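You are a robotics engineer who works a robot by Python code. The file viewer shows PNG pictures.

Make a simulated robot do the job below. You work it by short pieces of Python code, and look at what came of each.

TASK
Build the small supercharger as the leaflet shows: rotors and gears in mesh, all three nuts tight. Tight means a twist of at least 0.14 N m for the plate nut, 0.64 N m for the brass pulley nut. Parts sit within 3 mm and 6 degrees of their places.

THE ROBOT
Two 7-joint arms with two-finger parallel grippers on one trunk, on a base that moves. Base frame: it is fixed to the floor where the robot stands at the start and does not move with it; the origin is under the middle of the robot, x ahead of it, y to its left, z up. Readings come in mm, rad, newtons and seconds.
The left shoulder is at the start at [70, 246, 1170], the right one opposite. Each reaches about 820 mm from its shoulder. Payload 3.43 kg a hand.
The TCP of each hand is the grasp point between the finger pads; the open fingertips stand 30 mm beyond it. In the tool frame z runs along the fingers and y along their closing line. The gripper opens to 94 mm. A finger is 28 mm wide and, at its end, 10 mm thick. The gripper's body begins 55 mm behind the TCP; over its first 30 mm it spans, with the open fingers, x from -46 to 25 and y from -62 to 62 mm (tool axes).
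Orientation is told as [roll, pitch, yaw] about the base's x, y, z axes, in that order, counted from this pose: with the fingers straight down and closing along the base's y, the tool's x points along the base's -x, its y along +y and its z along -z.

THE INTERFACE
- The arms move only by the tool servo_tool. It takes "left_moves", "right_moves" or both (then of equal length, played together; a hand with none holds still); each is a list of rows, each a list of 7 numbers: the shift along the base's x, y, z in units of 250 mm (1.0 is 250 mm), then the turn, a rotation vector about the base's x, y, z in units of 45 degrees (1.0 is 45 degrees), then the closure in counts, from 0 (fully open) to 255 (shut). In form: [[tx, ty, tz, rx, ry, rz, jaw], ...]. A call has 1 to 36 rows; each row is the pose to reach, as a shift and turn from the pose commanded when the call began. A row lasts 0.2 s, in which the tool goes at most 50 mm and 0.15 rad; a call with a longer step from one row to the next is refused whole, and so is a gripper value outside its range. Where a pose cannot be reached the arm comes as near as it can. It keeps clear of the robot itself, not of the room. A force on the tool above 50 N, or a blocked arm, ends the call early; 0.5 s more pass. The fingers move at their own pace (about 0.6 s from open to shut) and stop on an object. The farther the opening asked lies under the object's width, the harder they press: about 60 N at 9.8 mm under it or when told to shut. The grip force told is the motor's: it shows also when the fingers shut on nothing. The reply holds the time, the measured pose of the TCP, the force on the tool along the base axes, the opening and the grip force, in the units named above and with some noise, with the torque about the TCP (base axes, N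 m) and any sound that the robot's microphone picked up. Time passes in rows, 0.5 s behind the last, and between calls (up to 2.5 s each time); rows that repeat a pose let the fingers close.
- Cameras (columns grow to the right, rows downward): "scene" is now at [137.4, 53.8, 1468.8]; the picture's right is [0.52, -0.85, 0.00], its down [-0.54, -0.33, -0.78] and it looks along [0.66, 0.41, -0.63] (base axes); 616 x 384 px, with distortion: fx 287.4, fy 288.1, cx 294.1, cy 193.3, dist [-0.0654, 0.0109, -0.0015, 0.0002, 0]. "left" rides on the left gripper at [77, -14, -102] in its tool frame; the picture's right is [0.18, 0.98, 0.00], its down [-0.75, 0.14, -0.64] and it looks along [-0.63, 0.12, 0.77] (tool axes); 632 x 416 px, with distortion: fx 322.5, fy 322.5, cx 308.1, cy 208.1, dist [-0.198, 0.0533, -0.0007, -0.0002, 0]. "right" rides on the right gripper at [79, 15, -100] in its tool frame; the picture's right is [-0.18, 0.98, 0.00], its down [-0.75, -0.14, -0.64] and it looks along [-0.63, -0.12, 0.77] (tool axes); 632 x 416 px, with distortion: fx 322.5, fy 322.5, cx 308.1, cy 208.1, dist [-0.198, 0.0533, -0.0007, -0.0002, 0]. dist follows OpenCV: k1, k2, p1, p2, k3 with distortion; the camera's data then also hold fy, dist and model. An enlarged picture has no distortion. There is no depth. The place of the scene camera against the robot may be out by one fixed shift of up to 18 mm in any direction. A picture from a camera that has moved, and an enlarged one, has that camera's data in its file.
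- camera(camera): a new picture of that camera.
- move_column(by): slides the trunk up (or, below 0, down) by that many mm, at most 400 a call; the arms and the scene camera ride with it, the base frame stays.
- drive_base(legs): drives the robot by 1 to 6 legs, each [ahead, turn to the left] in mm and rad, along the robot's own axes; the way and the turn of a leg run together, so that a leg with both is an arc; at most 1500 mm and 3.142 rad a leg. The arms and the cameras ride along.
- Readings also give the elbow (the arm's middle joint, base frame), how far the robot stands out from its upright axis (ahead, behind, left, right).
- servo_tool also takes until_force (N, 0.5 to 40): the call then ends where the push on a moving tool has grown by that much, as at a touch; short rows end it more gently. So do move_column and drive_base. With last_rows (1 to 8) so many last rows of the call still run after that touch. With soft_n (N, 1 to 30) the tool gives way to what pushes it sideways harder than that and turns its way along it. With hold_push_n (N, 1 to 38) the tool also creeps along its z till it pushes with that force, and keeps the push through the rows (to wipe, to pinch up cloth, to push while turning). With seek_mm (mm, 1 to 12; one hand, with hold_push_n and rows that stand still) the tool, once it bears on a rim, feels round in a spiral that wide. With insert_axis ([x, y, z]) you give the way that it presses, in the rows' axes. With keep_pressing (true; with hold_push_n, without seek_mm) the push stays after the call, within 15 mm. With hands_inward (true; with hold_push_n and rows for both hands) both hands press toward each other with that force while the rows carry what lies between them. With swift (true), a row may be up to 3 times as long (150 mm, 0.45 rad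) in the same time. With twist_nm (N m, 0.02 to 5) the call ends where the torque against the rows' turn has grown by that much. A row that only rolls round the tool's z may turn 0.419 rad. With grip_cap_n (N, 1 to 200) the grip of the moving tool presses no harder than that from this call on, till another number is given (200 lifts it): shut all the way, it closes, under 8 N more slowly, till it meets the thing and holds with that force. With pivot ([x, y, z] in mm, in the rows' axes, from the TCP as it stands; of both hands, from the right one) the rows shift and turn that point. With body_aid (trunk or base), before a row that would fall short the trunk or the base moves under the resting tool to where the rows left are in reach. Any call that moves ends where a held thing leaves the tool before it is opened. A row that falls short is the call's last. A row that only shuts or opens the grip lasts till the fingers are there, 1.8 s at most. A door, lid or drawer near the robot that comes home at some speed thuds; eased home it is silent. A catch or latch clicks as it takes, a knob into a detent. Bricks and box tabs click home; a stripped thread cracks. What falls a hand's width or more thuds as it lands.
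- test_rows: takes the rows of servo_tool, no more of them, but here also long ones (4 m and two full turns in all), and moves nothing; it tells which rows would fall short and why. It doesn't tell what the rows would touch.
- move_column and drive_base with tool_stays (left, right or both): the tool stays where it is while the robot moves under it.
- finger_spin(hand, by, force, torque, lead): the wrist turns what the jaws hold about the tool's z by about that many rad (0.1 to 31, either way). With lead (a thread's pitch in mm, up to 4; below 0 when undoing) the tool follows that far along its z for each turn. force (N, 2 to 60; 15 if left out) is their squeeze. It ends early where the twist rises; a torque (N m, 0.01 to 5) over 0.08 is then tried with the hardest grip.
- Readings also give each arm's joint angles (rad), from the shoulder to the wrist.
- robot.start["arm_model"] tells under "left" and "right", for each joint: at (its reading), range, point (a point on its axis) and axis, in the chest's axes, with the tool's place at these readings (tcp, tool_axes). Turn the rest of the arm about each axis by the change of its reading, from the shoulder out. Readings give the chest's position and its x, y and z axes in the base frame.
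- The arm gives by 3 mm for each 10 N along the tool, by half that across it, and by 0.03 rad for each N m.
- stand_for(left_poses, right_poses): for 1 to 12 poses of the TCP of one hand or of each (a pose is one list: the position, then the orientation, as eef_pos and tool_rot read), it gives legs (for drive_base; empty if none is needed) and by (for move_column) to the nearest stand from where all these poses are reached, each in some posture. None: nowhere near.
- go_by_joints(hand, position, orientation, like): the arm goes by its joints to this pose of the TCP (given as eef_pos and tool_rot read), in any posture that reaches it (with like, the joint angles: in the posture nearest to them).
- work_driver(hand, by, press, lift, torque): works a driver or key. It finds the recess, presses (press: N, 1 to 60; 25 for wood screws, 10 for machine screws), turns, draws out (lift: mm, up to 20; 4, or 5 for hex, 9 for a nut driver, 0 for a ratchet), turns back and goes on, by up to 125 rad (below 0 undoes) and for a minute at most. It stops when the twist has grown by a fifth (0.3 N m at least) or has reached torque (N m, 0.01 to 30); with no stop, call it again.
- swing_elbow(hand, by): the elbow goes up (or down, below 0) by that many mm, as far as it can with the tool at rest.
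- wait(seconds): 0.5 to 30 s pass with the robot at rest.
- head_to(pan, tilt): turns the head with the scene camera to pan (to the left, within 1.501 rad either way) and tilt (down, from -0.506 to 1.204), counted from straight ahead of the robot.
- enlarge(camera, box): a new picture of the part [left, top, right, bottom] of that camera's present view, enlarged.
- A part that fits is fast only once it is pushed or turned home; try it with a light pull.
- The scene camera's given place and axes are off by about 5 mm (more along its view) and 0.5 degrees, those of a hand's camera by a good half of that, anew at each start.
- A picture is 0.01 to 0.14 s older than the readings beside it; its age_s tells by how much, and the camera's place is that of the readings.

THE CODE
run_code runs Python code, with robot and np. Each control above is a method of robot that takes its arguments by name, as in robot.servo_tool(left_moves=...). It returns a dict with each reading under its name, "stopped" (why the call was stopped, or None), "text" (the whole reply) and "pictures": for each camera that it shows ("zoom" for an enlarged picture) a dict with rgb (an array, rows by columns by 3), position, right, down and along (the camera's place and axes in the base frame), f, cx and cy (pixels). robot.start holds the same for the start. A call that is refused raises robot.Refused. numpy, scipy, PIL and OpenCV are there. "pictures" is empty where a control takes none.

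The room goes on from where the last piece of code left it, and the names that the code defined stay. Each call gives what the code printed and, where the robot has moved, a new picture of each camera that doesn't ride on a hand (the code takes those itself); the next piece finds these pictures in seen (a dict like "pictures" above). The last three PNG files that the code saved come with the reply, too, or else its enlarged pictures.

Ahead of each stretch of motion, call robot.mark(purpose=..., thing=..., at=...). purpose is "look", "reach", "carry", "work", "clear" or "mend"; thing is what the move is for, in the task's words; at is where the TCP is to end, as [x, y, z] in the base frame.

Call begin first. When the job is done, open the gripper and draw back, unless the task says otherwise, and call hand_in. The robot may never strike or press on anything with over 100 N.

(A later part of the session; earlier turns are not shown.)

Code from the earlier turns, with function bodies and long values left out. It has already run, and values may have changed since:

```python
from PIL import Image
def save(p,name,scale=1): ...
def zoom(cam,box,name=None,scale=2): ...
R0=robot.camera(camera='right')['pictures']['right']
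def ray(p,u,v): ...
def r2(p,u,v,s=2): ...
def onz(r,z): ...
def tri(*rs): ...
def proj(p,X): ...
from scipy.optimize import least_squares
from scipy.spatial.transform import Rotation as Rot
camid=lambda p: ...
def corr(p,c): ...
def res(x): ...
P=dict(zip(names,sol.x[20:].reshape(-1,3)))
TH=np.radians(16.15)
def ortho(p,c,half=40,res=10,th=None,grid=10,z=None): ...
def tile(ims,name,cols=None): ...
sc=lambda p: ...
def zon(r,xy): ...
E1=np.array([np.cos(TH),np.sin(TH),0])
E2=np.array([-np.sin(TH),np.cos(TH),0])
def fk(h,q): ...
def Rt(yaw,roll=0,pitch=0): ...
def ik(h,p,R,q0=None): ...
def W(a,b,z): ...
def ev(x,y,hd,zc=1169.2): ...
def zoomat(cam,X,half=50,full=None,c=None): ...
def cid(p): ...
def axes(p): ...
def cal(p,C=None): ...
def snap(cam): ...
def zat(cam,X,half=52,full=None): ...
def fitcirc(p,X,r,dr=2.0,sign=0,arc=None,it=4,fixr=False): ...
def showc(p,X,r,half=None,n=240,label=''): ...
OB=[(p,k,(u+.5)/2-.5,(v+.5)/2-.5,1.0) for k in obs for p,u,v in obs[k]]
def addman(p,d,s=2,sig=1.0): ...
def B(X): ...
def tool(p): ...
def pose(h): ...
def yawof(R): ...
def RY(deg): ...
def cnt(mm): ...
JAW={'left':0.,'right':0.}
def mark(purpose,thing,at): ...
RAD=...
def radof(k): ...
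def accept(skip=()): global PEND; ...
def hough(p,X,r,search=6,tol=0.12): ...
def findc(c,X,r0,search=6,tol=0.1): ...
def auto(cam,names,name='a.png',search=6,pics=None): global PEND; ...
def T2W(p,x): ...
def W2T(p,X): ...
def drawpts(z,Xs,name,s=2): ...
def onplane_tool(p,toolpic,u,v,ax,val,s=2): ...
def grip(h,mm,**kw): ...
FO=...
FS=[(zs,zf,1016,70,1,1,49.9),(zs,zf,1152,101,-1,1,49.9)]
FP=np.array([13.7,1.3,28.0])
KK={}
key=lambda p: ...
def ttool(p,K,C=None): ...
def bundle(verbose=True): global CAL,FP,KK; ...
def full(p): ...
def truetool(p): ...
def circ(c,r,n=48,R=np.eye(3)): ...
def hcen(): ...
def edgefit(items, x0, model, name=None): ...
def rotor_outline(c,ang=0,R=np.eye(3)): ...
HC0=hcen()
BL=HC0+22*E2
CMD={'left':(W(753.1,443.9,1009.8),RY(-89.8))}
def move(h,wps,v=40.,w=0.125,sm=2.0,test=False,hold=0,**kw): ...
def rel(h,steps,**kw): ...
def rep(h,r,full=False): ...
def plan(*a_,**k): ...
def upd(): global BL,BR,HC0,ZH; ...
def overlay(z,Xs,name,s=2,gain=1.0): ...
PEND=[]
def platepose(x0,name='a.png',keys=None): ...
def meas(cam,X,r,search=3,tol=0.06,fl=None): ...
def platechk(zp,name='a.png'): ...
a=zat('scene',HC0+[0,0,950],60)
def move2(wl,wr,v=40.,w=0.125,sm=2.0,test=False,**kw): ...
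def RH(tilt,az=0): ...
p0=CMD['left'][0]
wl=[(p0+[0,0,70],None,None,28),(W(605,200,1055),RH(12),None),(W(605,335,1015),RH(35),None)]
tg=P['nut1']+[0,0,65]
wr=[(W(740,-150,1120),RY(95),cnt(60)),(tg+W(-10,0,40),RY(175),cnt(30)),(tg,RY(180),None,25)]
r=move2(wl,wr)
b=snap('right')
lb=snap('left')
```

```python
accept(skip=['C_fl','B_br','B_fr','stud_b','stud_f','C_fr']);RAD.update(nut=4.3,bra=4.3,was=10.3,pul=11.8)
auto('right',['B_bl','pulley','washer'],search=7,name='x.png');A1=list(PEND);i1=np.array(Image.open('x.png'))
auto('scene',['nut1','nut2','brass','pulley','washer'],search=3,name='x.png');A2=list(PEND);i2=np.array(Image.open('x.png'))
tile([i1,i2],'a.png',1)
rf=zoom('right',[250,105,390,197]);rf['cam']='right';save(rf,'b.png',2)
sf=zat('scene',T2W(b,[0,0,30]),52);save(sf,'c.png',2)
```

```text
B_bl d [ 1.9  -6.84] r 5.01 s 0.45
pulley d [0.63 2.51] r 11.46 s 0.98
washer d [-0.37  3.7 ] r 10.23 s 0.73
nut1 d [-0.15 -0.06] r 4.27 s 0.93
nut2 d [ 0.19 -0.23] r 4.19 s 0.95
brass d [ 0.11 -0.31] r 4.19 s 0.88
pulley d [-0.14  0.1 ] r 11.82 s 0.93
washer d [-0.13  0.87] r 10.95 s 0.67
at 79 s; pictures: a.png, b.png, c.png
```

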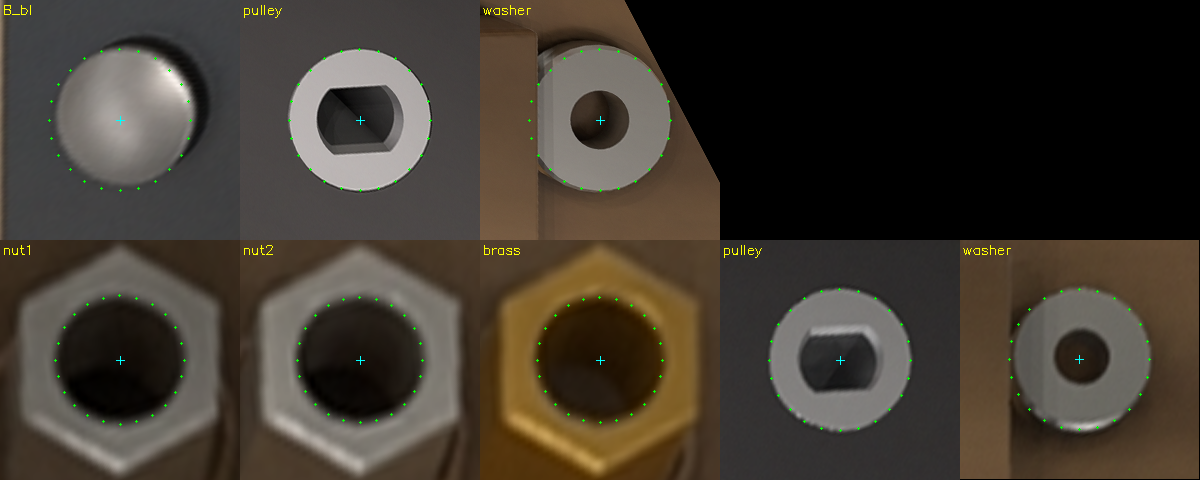

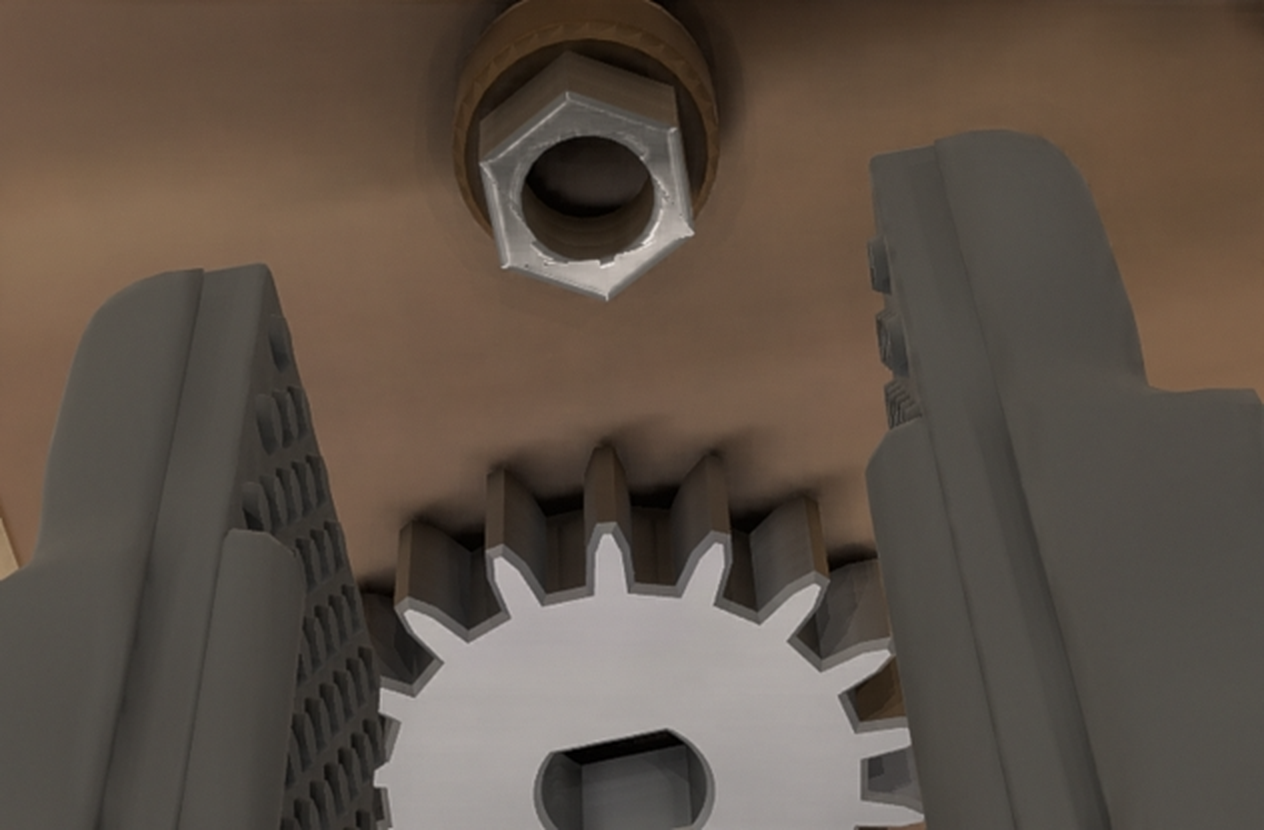

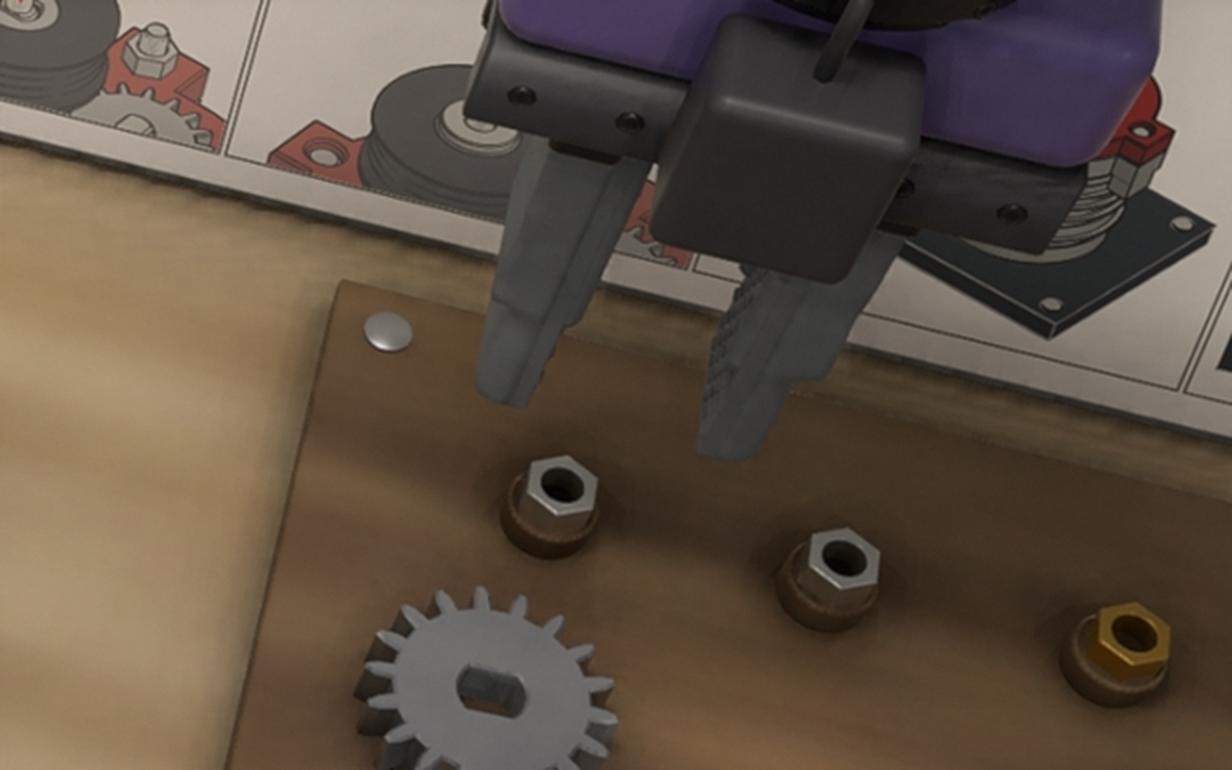

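```python
OB.extend([o for o in A1+A2 if o[1] not in('washer','B_bl')]);PEND=[]
addman(b,dict(B_bl=(162,542)),sig=0.7)
FO+=[(rf,267,264,1,-1,30.1),(rf,870,157,1,1,30.1),(R0,428,290,1,-1,94),(R0,466,380,-1,-1,94),(R0,835,220,1,1,94)]
FS+=[(sf,b,527,407,-1,-1,30.1),(sf,b,697,454,-1,1,30.1)]
bundle(1);upd()
t,R=truetool(b);print(B(t),yawof(R),'nut',B(P['nut1']),(P['nut1']-t)@R)
def hexa(c,af,ang=0):
    a_=TH+np.radians(ang+60*np.arange(7));v=np.c_[np.cos(a_),np.sin(a_),0*a_]*af/np.sqrt(3)
    return c+np.concatenate([np.linspace(v[i],v[i+1],8) for i in range(6)])
n=P['nut1']
Xs=[hexa(n,13),hexa(n-[0,0,6.5],13),np.array([t+R@[sx*FP[0],sy*(15.05+FP[1]),FP[2]] for sx in(1,-1) for sy in(1,-1)])]
overlay(rf,Xs,'b.png',gain=1.3);overlay(sf,Xs,'c.png',gain=1.3)
```

```text
cost 42.4 n 175 finger [13.73  0.89 28.96]
scene [-2.68 -4.12  5.16] [ 0.1   0.17 -0.55] [  0.28   2.68 -17.89] sd [2.82 3.02 3.25] [0.08 0.09 0.08]
left [-3.34 -0.41  7.31] [-0.    0.06 -0.21] [] sd [0.19 0.63 0.83] [0.06 0.07 0.07]
right [-4.96  5.62 -3.31] [-0.05 -0.07  0.02] [] sd [0.36 0.76 0.89] [0.17 0.12 0.11]
housing [605.26 123.31   0.  ] 935.4625033946213 axis [  0.06 127.89   0.03] [91.85 -0.05  0.02]
[767.48 -57.57 938.68] -180.00755782977325 nut [765.15 -56.54 874.51] [-2.34 -1.03 64.17]
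at 79 s; pictures: b.png, c.png
```

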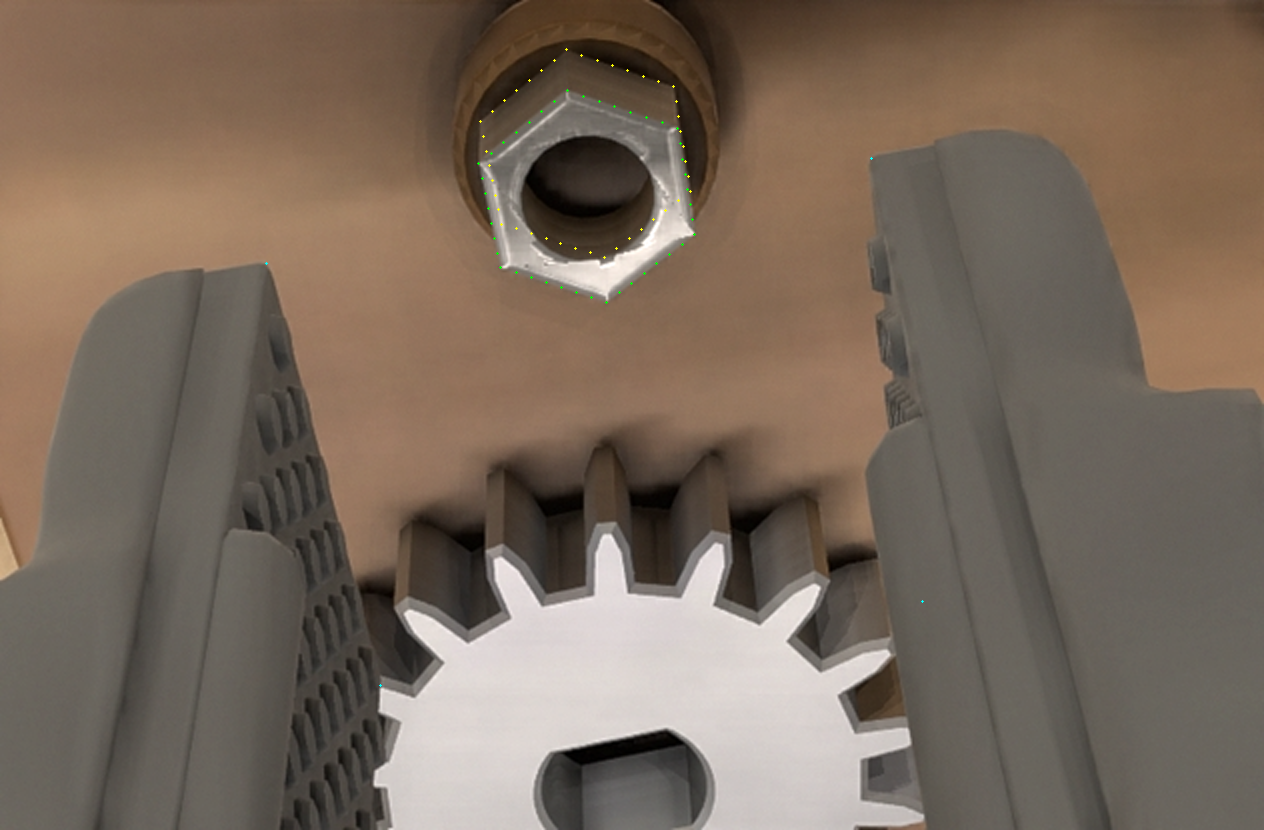

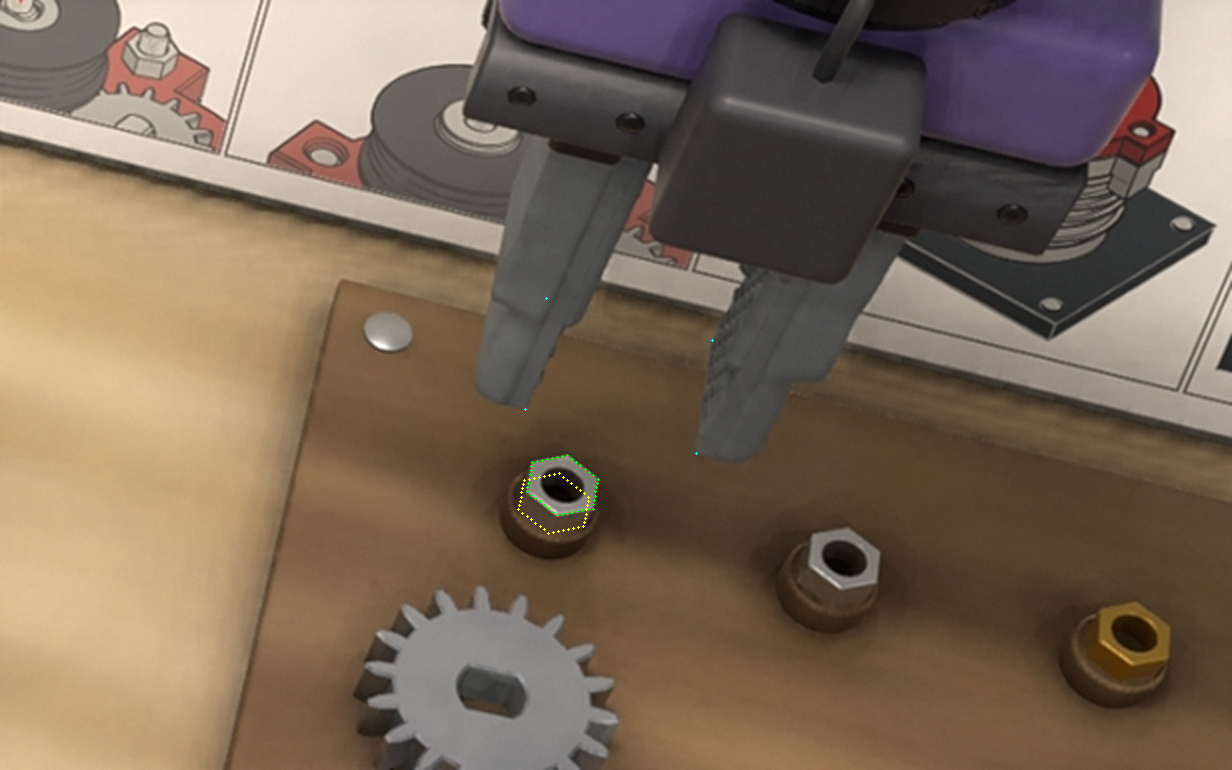

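```python
CMD['right']=(t,R)
def nutpos(k,zt=None,name='a.png',r0=4.3):
    fl=snap('right');t_,R_=tool(fl)
    X=P[k] if zt is None else t_+R_@[0,0,zt]
    z=zat('right',X,52,fl);c=cal(z);Xf,rr,s=findc(c,X,r0,3,0.08)
    Image.fromarray(showc(c,Xf,rr,half=16,n=480)).save(name);print('nut in tool',(Xf-t_)@R_,'r %.2f s %.2f'%(rr,s));return (Xf-t_)@R_
g=P['nut1']+[0,0,24]
r=move('right',[(g+[0,0,15],RY(180),cnt(22),15),(g,None,None,8)],sm=1.5)
b=snap('right');nutpos('nut1',name='b.png')
auto('right',['nut1','nut2','brass','C_bl'],search=3)
```

```text
right t 80.5 tcp [763.15 -56.01 900.51] yaw -179.94 tilt [-0.08 -0.01] F [-0.85 -0.07  0.3 ] T [-0.   -0.01 -0.01] open 22.2 grip 0.1
    right joints allow a turn about the tool's z of: [2.269, -3.665]
   cmd [765.15 -56.54 898.51] yaw -180.00
nut in tool [ 0.99  0.59 26.  ] r 4.36 s 0.92
nut1 d [-1.05 -0.06] r 4.36 s 0.92
nut2 d [-0.99 -0.13] r 4.37 s 0.93
brass d [-0.9  -0.15] r 4.38 s 0.88
C_bl d [-1.04 -0.05] r 4.86 s 0.87
at 81 s; pictures: scene, b.png, a.png
```

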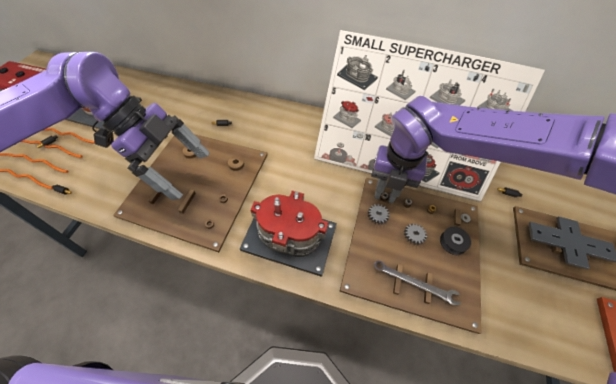

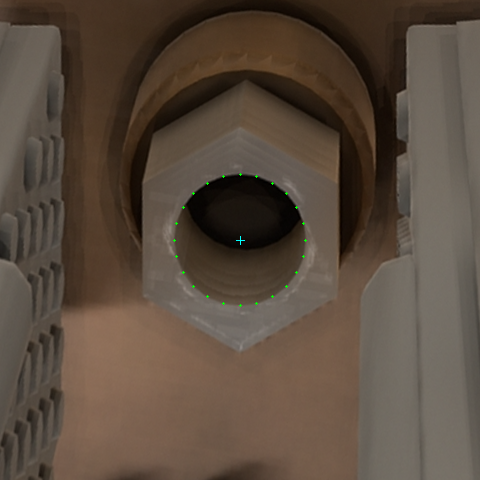

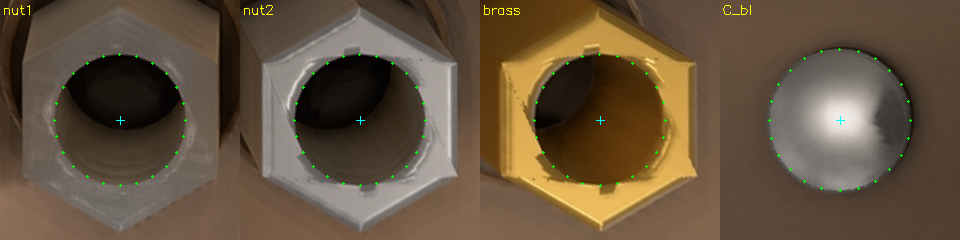

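```python
def loc(skip=(),keep=True):
    global PEND
    ob=[o for o in PEND if o[1] not in skip];p=ob[0][0];cs=[cal(o[0]) for o in ob]
    f=lambda K:np.concatenate([(proj(corr(c,K),P[o[1]])[0]-o[2:4])/o[4] for c,o in zip(cs,ob)]+[K[:3]/1.2,K[3:]/0.002])
    s=least_squares(f,np.zeros(6),x_scale=[1,1,1,.002,.002,.002],loss='soft_l1',f_scale=2);KK[key(p)]=s.x
    if keep:OB.extend(ob)
    PEND=[];t,R=truetool(p);print('true tcp',B(t),'yaw %.2f'%yawof(R),'tilt',np.degrees([R[:,2]@E1,R[:,2]@E2]),'res %.1f'%np.abs(s.fun[:-6]).max());return t,R
t,R=loc();d=g-t;print(B(d))
r=rel('right',[(B(d),None,cnt(19)),(B(d),None,cnt(8.5))],sm=1,hold=2)
b=snap('right');nutpos('nut1',name='b.png')
auto('right',['nut2','brass','C_bl'],search=3);t,R=loc();print((P['nut1']-t)@R)
```

```text
true tcp [764.08 -55.92 900.37] yaw -179.98 tilt [-0.06 -0.03] res 0.2
[ 1.07 -0.63 -1.86]
right t 81.4 tcp [764.88 -55.14 899.31] yaw -179.97 tilt [-0.02 -0.05] F [-2.57 -1.34  4.5 ] T [-0.03  0.05  0.02] open 12.2 grip 22.5
    right joints allow a turn about the tool's z of: [2.269, -3.665]
   cmd [766.22 -57.17 896.65] yaw -180.00
nut in tool [ 1.01 -0.02 24.8 ] r 4.33 s 0.77
nut2 d [0.22 0.87] r 4.34 s 0.92
brass d [0.24 1.15] r 4.36 s 0.88
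C_bl d [-0.    0.29] r 4.83 s 0.88
true tcp [765.08 -55.73 900.04] yaw -179.97 tilt [-0.02 -0.06] res 0.3
[ 0.07  0.79 25.53]
at 81 s; pictures: scene, b.png, a.png
```

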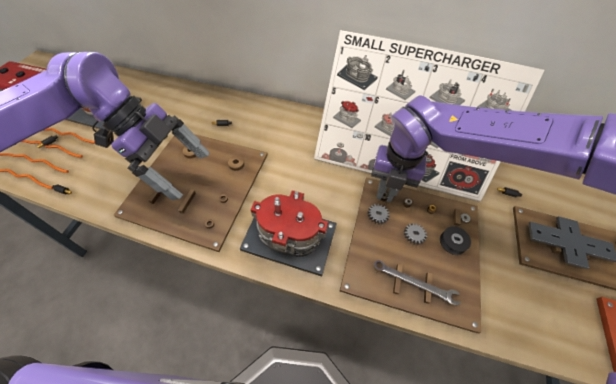

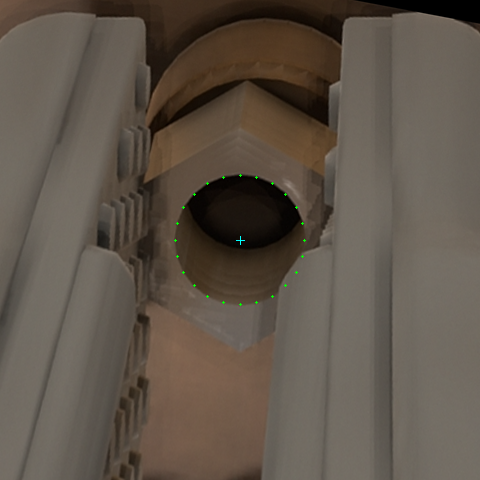

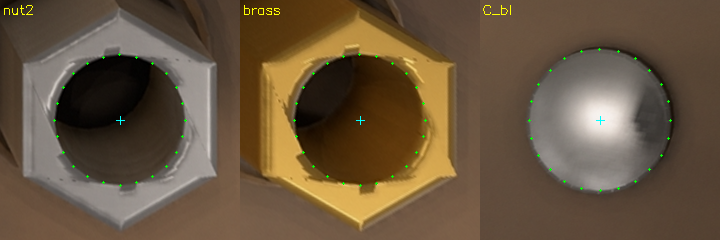

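```python
CMD['right']=(W(765.6,-56.6,898.0),RY(180))
SB=P['stud_b'];SF=P['stud_f'];print(B(SB),B(SF))
mark('carry','first plate nut',SB+[0,0,31])
p0=CMD['right'][0];tg=SB+[0,0,38]
r=move('right',[(p0+[0,0,10],None,None,5),(p0+W(-10,20,90),RY(190),None,30),(tg+W(20,-30,22),RY(235),None),(tg+[0,0,10],RY(240),None,20),(tg,None,None,8)]);print(r['right_joint angles'])
b=snap('right');save(b,'b.png',2)
lz=zat('left',SB+[0,0,5],52);Image.fromarray(lz['rgb'][::-1,::-1]).resize((1264,830),Image.LANCZOS).save('c.png')
nutpos('nut1',25.5,name='a.png')
```

```text
[651.2  123.3  960.64] [559.35 123.35 960.62]
right t 85.2 tcp [650.76 123.3  997.52] yaw -120.05 tilt [-0.19 -0.04] F [-0.27  0.5   0.4 ] T [-0.01  0.   -0.02] open 12.2 grip 22.6
    right joints allow a turn about the tool's z of: [2.967, -2.967]
   cmd [651.2  123.3  998.64] yaw -120.00
[1.967, 0.168, 1.201, 1.606, 1.527, 1.522, 0.021]
nut in tool [ 0.58 -0.07 25.5 ] r 4.38 s 0.62
at 85 s; pictures: scene, b.png, c.png, a.png
```

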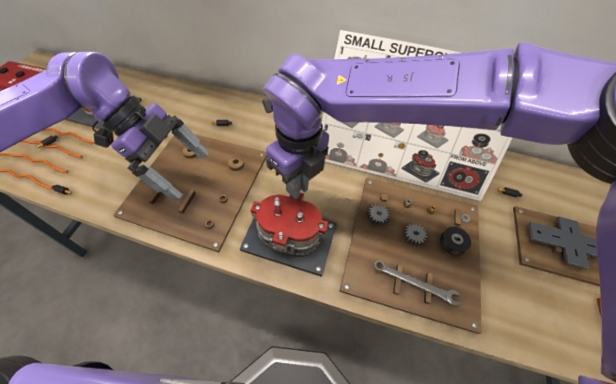

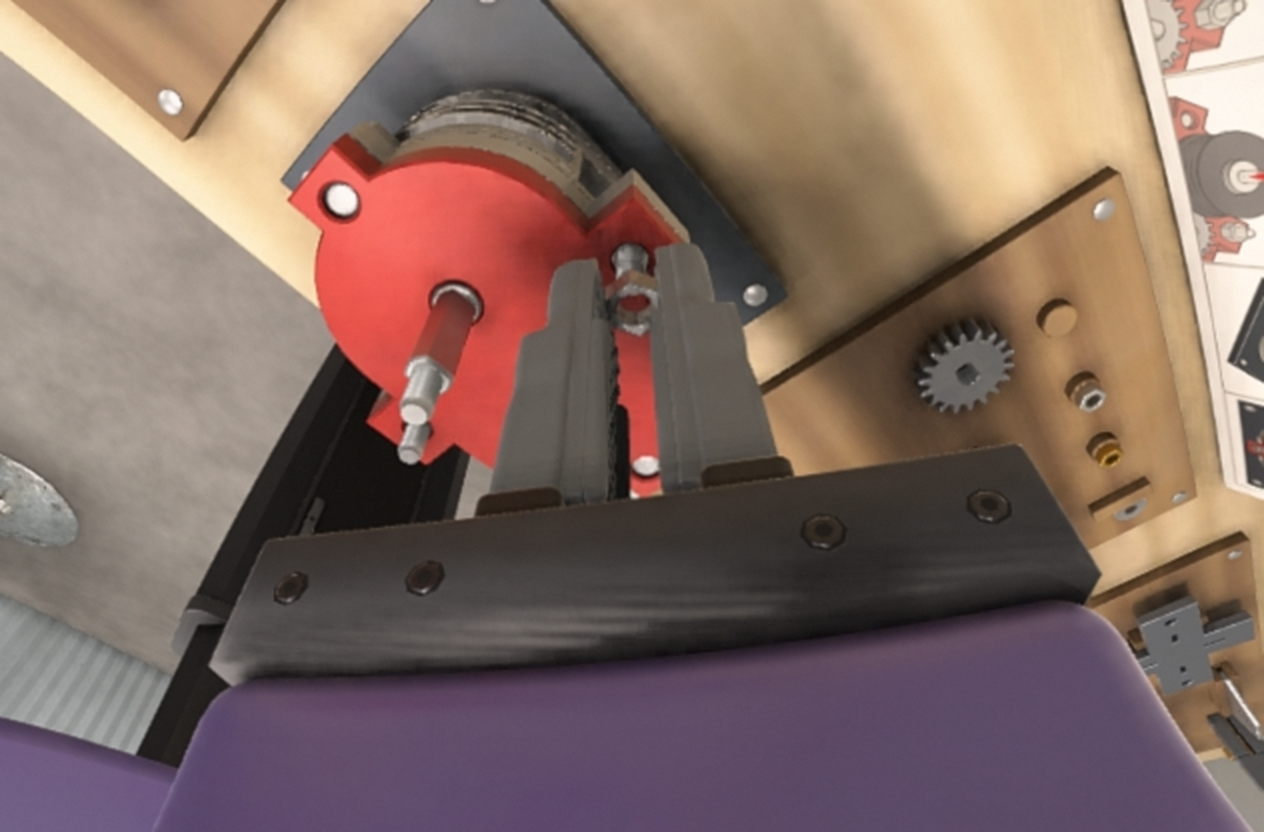

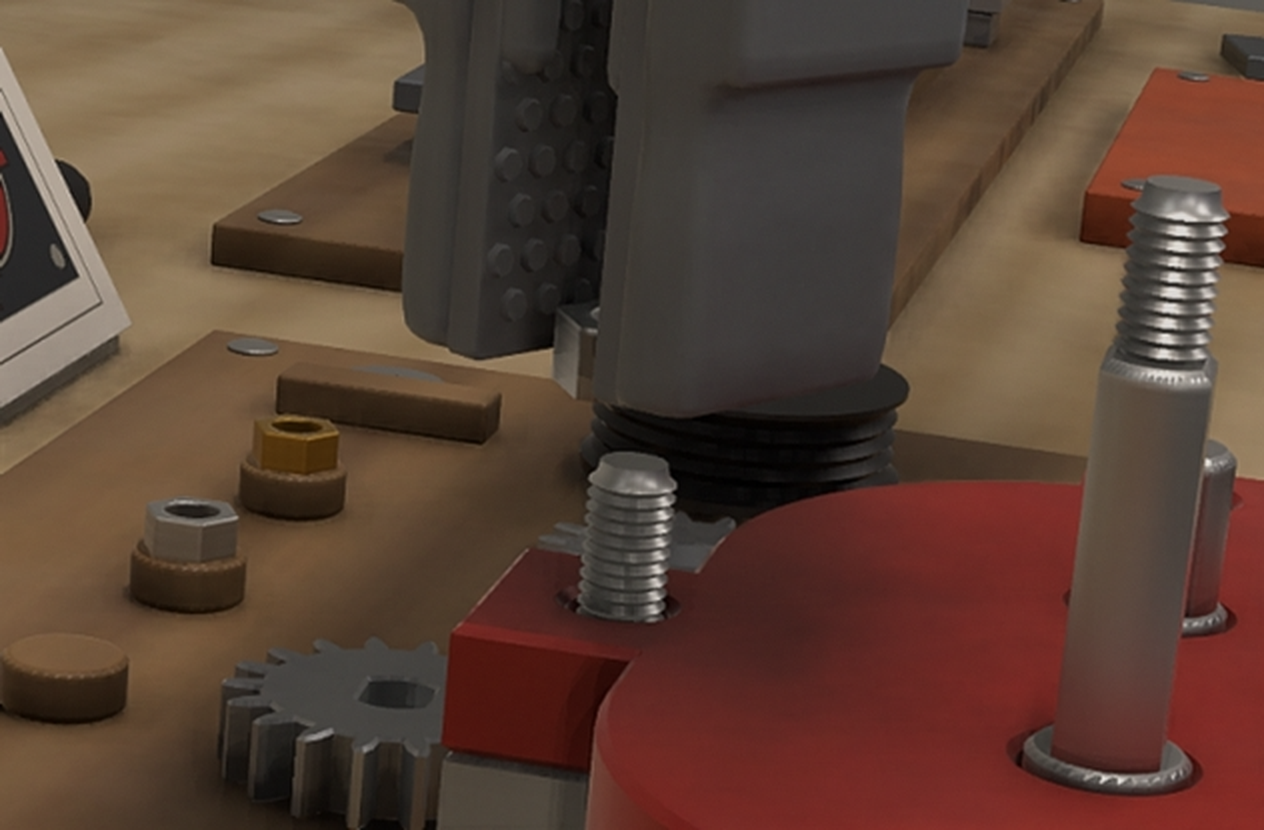

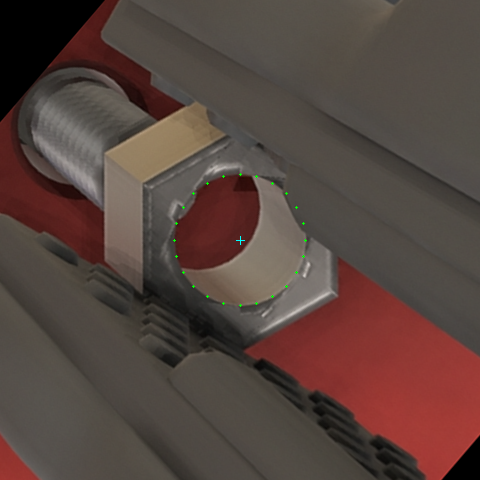

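```python
P['rotTop']=BL+[0,0,997.0];P['pinL']=P['dow_l']*[1,1,0]+[0,0,945.5];P['pinR']=P['dow_r']*[1,1,0]+[0,0,945.5]
auto('right',['A_fr','B_br','C_bl','stud_f','nut2','brass','rotTop','pinL'],search=3)
t,R=loc(skip=['rotTop','pinL'])
n=t+R@[0.58,-0.07,32];print('nut bottom - stud',B(n-SB))
Xs=[hexa(n,13,60),hexa(n+[0,0,6.5],13,60),circ(SB,3)]
A1=None
auto('left',['A_fr','A_br','B_fl','B_bl'],search=4,name='x.png');loc()
overlay(lz,Xs,'c.png',gain=1.4)
```

```text
A_fr d [-0.02 -0.18] r 4.81 s 0.89
B_br d [-1.05  1.03] r 4.97 s 0.96
C_bl d [-1.95  1.32] r 4.95 s 0.76
stud_f d [0.29 1.19] r 2.95 s 0.91
nut2 d [-1.56  1.15] r 4.27 s 0.91
brass d [-1.55  1.1 ] r 4.21 s 0.87
rotTop d [0.98 1.79] r 2.91 s 0.87
pinL d [0.01 1.23] r 3.76 s 0.87
true tcp [651.76 122.63 998.91] yaw -120.00 tilt [-0.12  0.13] res 1.3
nut bottom - stud [ 0.73 -0.06  6.27]
A_fr d [ 0.22 -1.07] r 4.93 s 0.74
A_br d [ 1.35 -1.33] r 5.03 s 0.69
B_fl d [ 0.22 -1.34] r 4.98 s 0.88
B_bl d [ 0.6  -1.48] r 5.03 s 0.93
true tcp [ 605.9   334.69 1016.62] yaw -90.12 tilt [  0.04 -32.77] res 0.1
at 85 s; pictures: a.png, x.png, c.png
```

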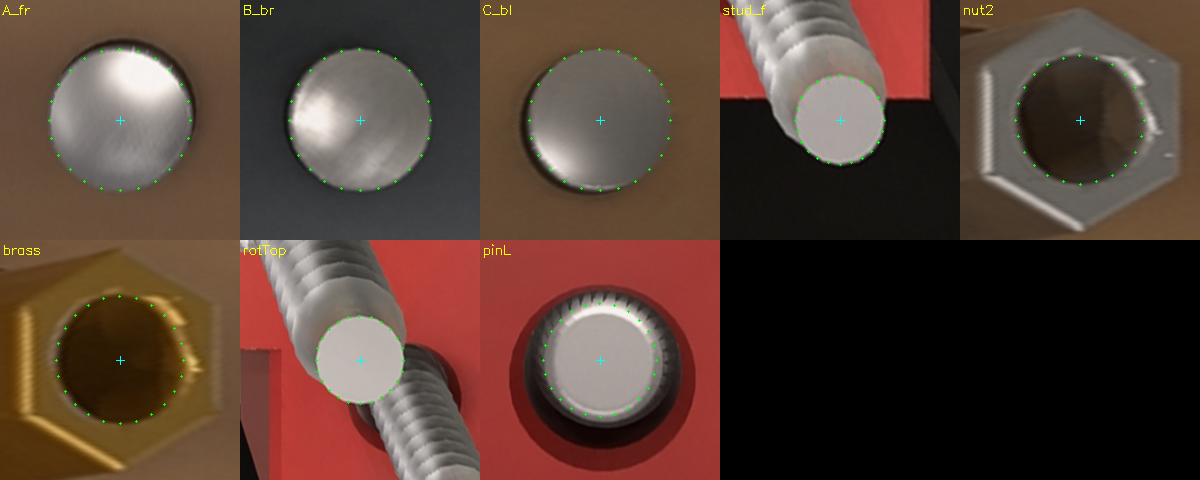

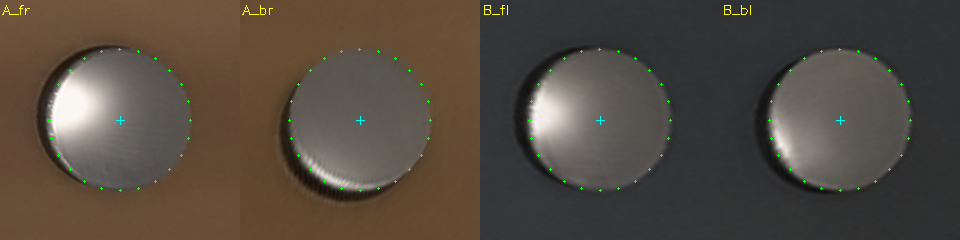

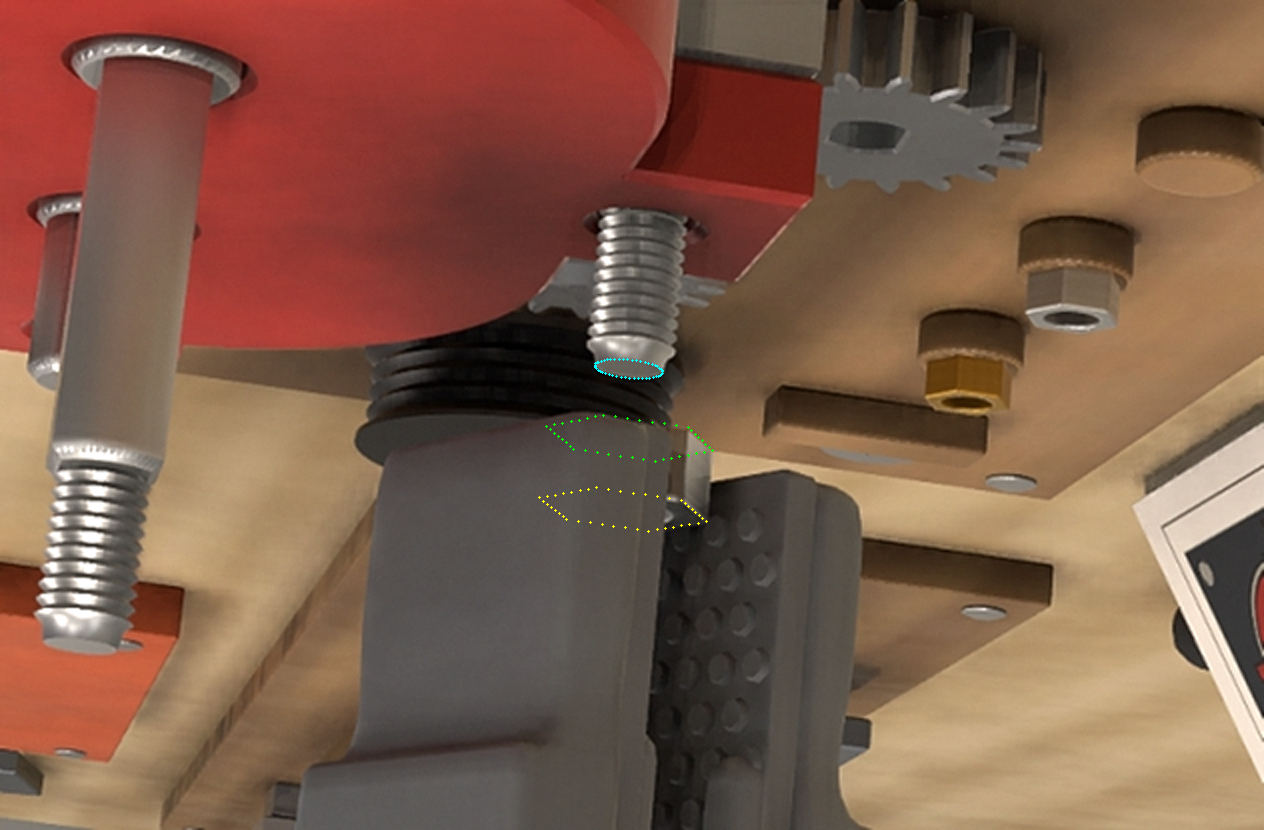

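```python
def side(X,name='c.png',half=52,Xs=None,gain=1.3):
    z=zat('left',X,half);overlay(z,Xs or [],name,gain=gain);Image.open(name).rotate(180).save(name);return z
r=rel('right',[((-0.7,0.3,-3),None,None,2.5),((-0.7,0.3,-14),None,None,1.5)],until_force=3,sm=1)
side(SB);b=snap('right');nutpos('nut1',25.5,name='a.png')
```

```text
right t 87.2 tcp [648.85 123.87 989.12] yaw -120.08 tilt [-0.14 -0.18] F [ 0.74 -1.05 -0.5 ] T [-0.   -0.05  0.01] open 12.2 grip 23.0
    right joints allow a turn about the tool's z of: [2.967, -2.967]
    stopped in row 8 (right hand): the force on the tool changed by as much as was asked; the commanded pose now lies on the row's line, as far along as the tool got
   cmd [650.5  123.6  989.12] yaw -120.00
nut in tool [ 0.58 -0.02 25.5 ] r 4.38 s 0.62
at 87 s; pictures: scene, c.png, a.png
```

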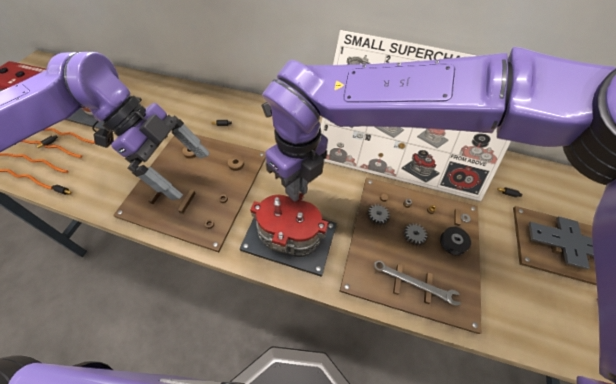

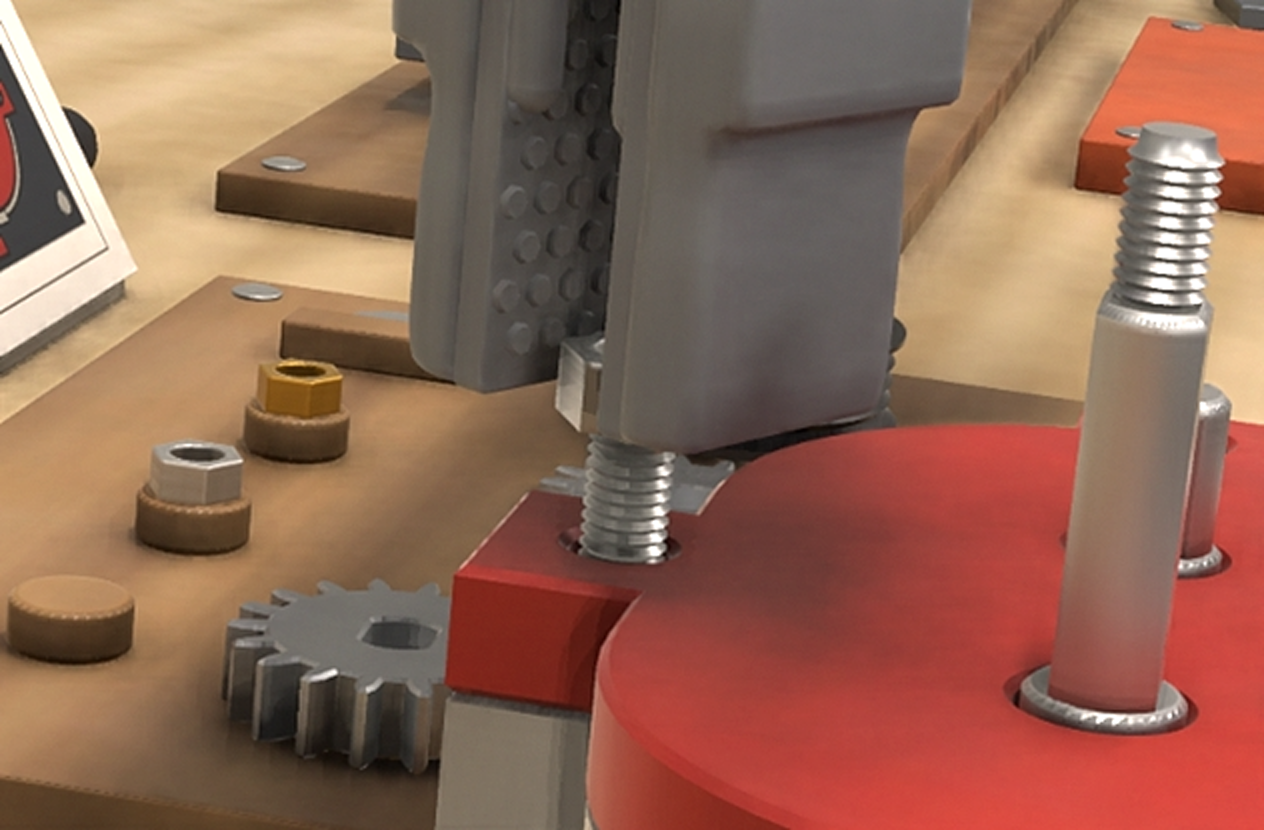

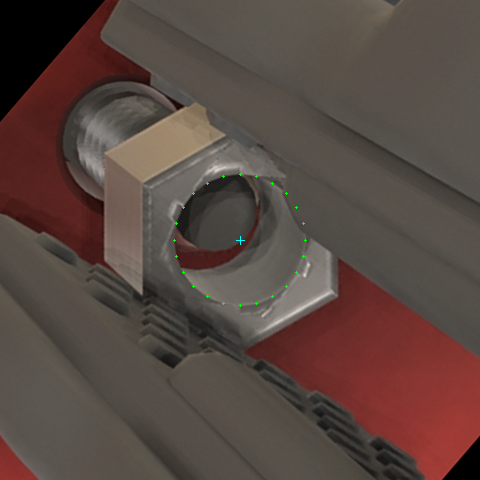

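```python
mark('work','first plate nut',SB*[1,1,0]+[0,0,979])
def roll(h,deg,step=0.3,**kw):
    n=int(np.ceil(abs(np.radians(deg))/step));rows=[[0,0,0,0,0,-deg/45*(k+1)/n,round(JAW[h],1)] for k in range(n)]
    r=robot.servo_tool(**{h+'_moves':rows},**kw);q=rep(h,r)
    if r['stopped'] or 'hold_push_n' in kw:CMD[h]=q
    else:CMD[h]=(CMD[h][0],Rot.from_euler('z',-np.radians(deg)).as_matrix()@CMD[h][1])
    return r
r=roll('right',120,hold_push_n=3);print(r['right_joint angles'])
side(SB);b=snap('right');nutpos('nut1',25.5,name='a.png')
```

```text
right t 89.3 tcp [650.85 124.32 983.42] yaw 120.12 tilt [0.09 0.04] F [1.58 0.06 1.3 ] T [0.03 0.01 0.04] open 12.2 grip 22.5
    right joints allow a turn about the tool's z of: [0.873, -5.061]
[1.902, 0.175, 1.232, 1.611, 1.445, 1.539, 2.138]
nut in tool [ 1.11  0.08 25.5 ] r 4.09 s 0.72
at 89 s; pictures: scene, c.png, a.png
```

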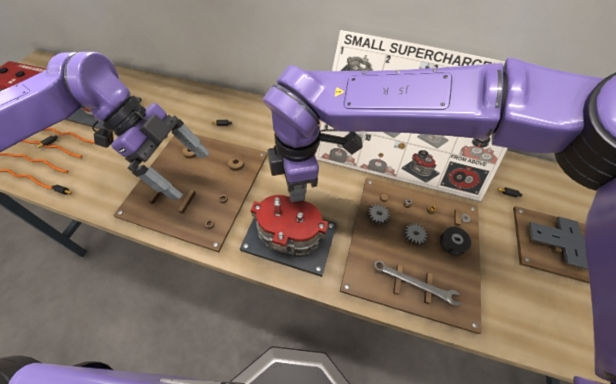

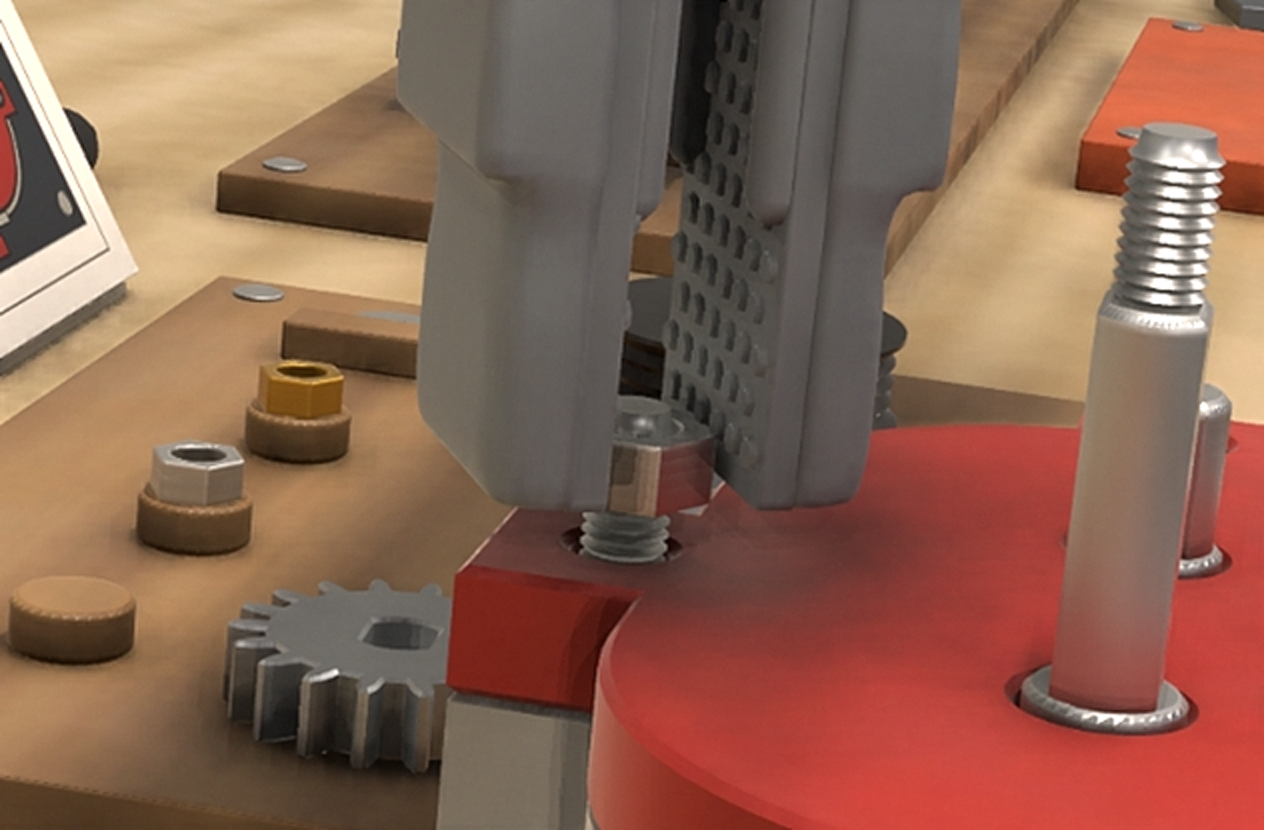

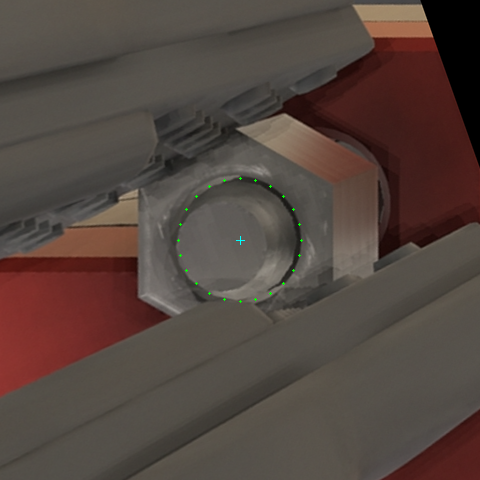

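```python
def spin(h,**kw):
    r=robot.finger_spin(hand=h,**kw);CMD[h]=rep(h,r);JAW[h]=cnt(r[h+'_opening']);print(r[h+'_joint angles'],[k for k in r if not k.startswith(('left','right'))]);return r
r=spin('right',by=28,force=15,torque=0.22,lead=1.25)
side(SB);b=snap('right');save(b,'b.png',1)
```

```text
right t 151.4 tcp [651.91 124.93 978.31] yaw 89.68 tilt [ 0.68 -0.06] F [ 0.3 -0.4 -0.5] T [ 0.02 -0.04  0.  ] open 20.5 grip 0.0
    fingers rolled: 19.373
    strokes: 7
[1.761, 0.211, 1.374, 1.613, 1.225, 1.693, 2.641] ['stopped', 'text', 't', 'trunk travel left (down, up)', 'robot x, y, heading', 'stands out', 'chest position', 'chest axes', 'head pan, tilt', 'fingers rolled', 'strokes', 'pictures']
at 151 s; pictures: scene, c.png, b.png
```

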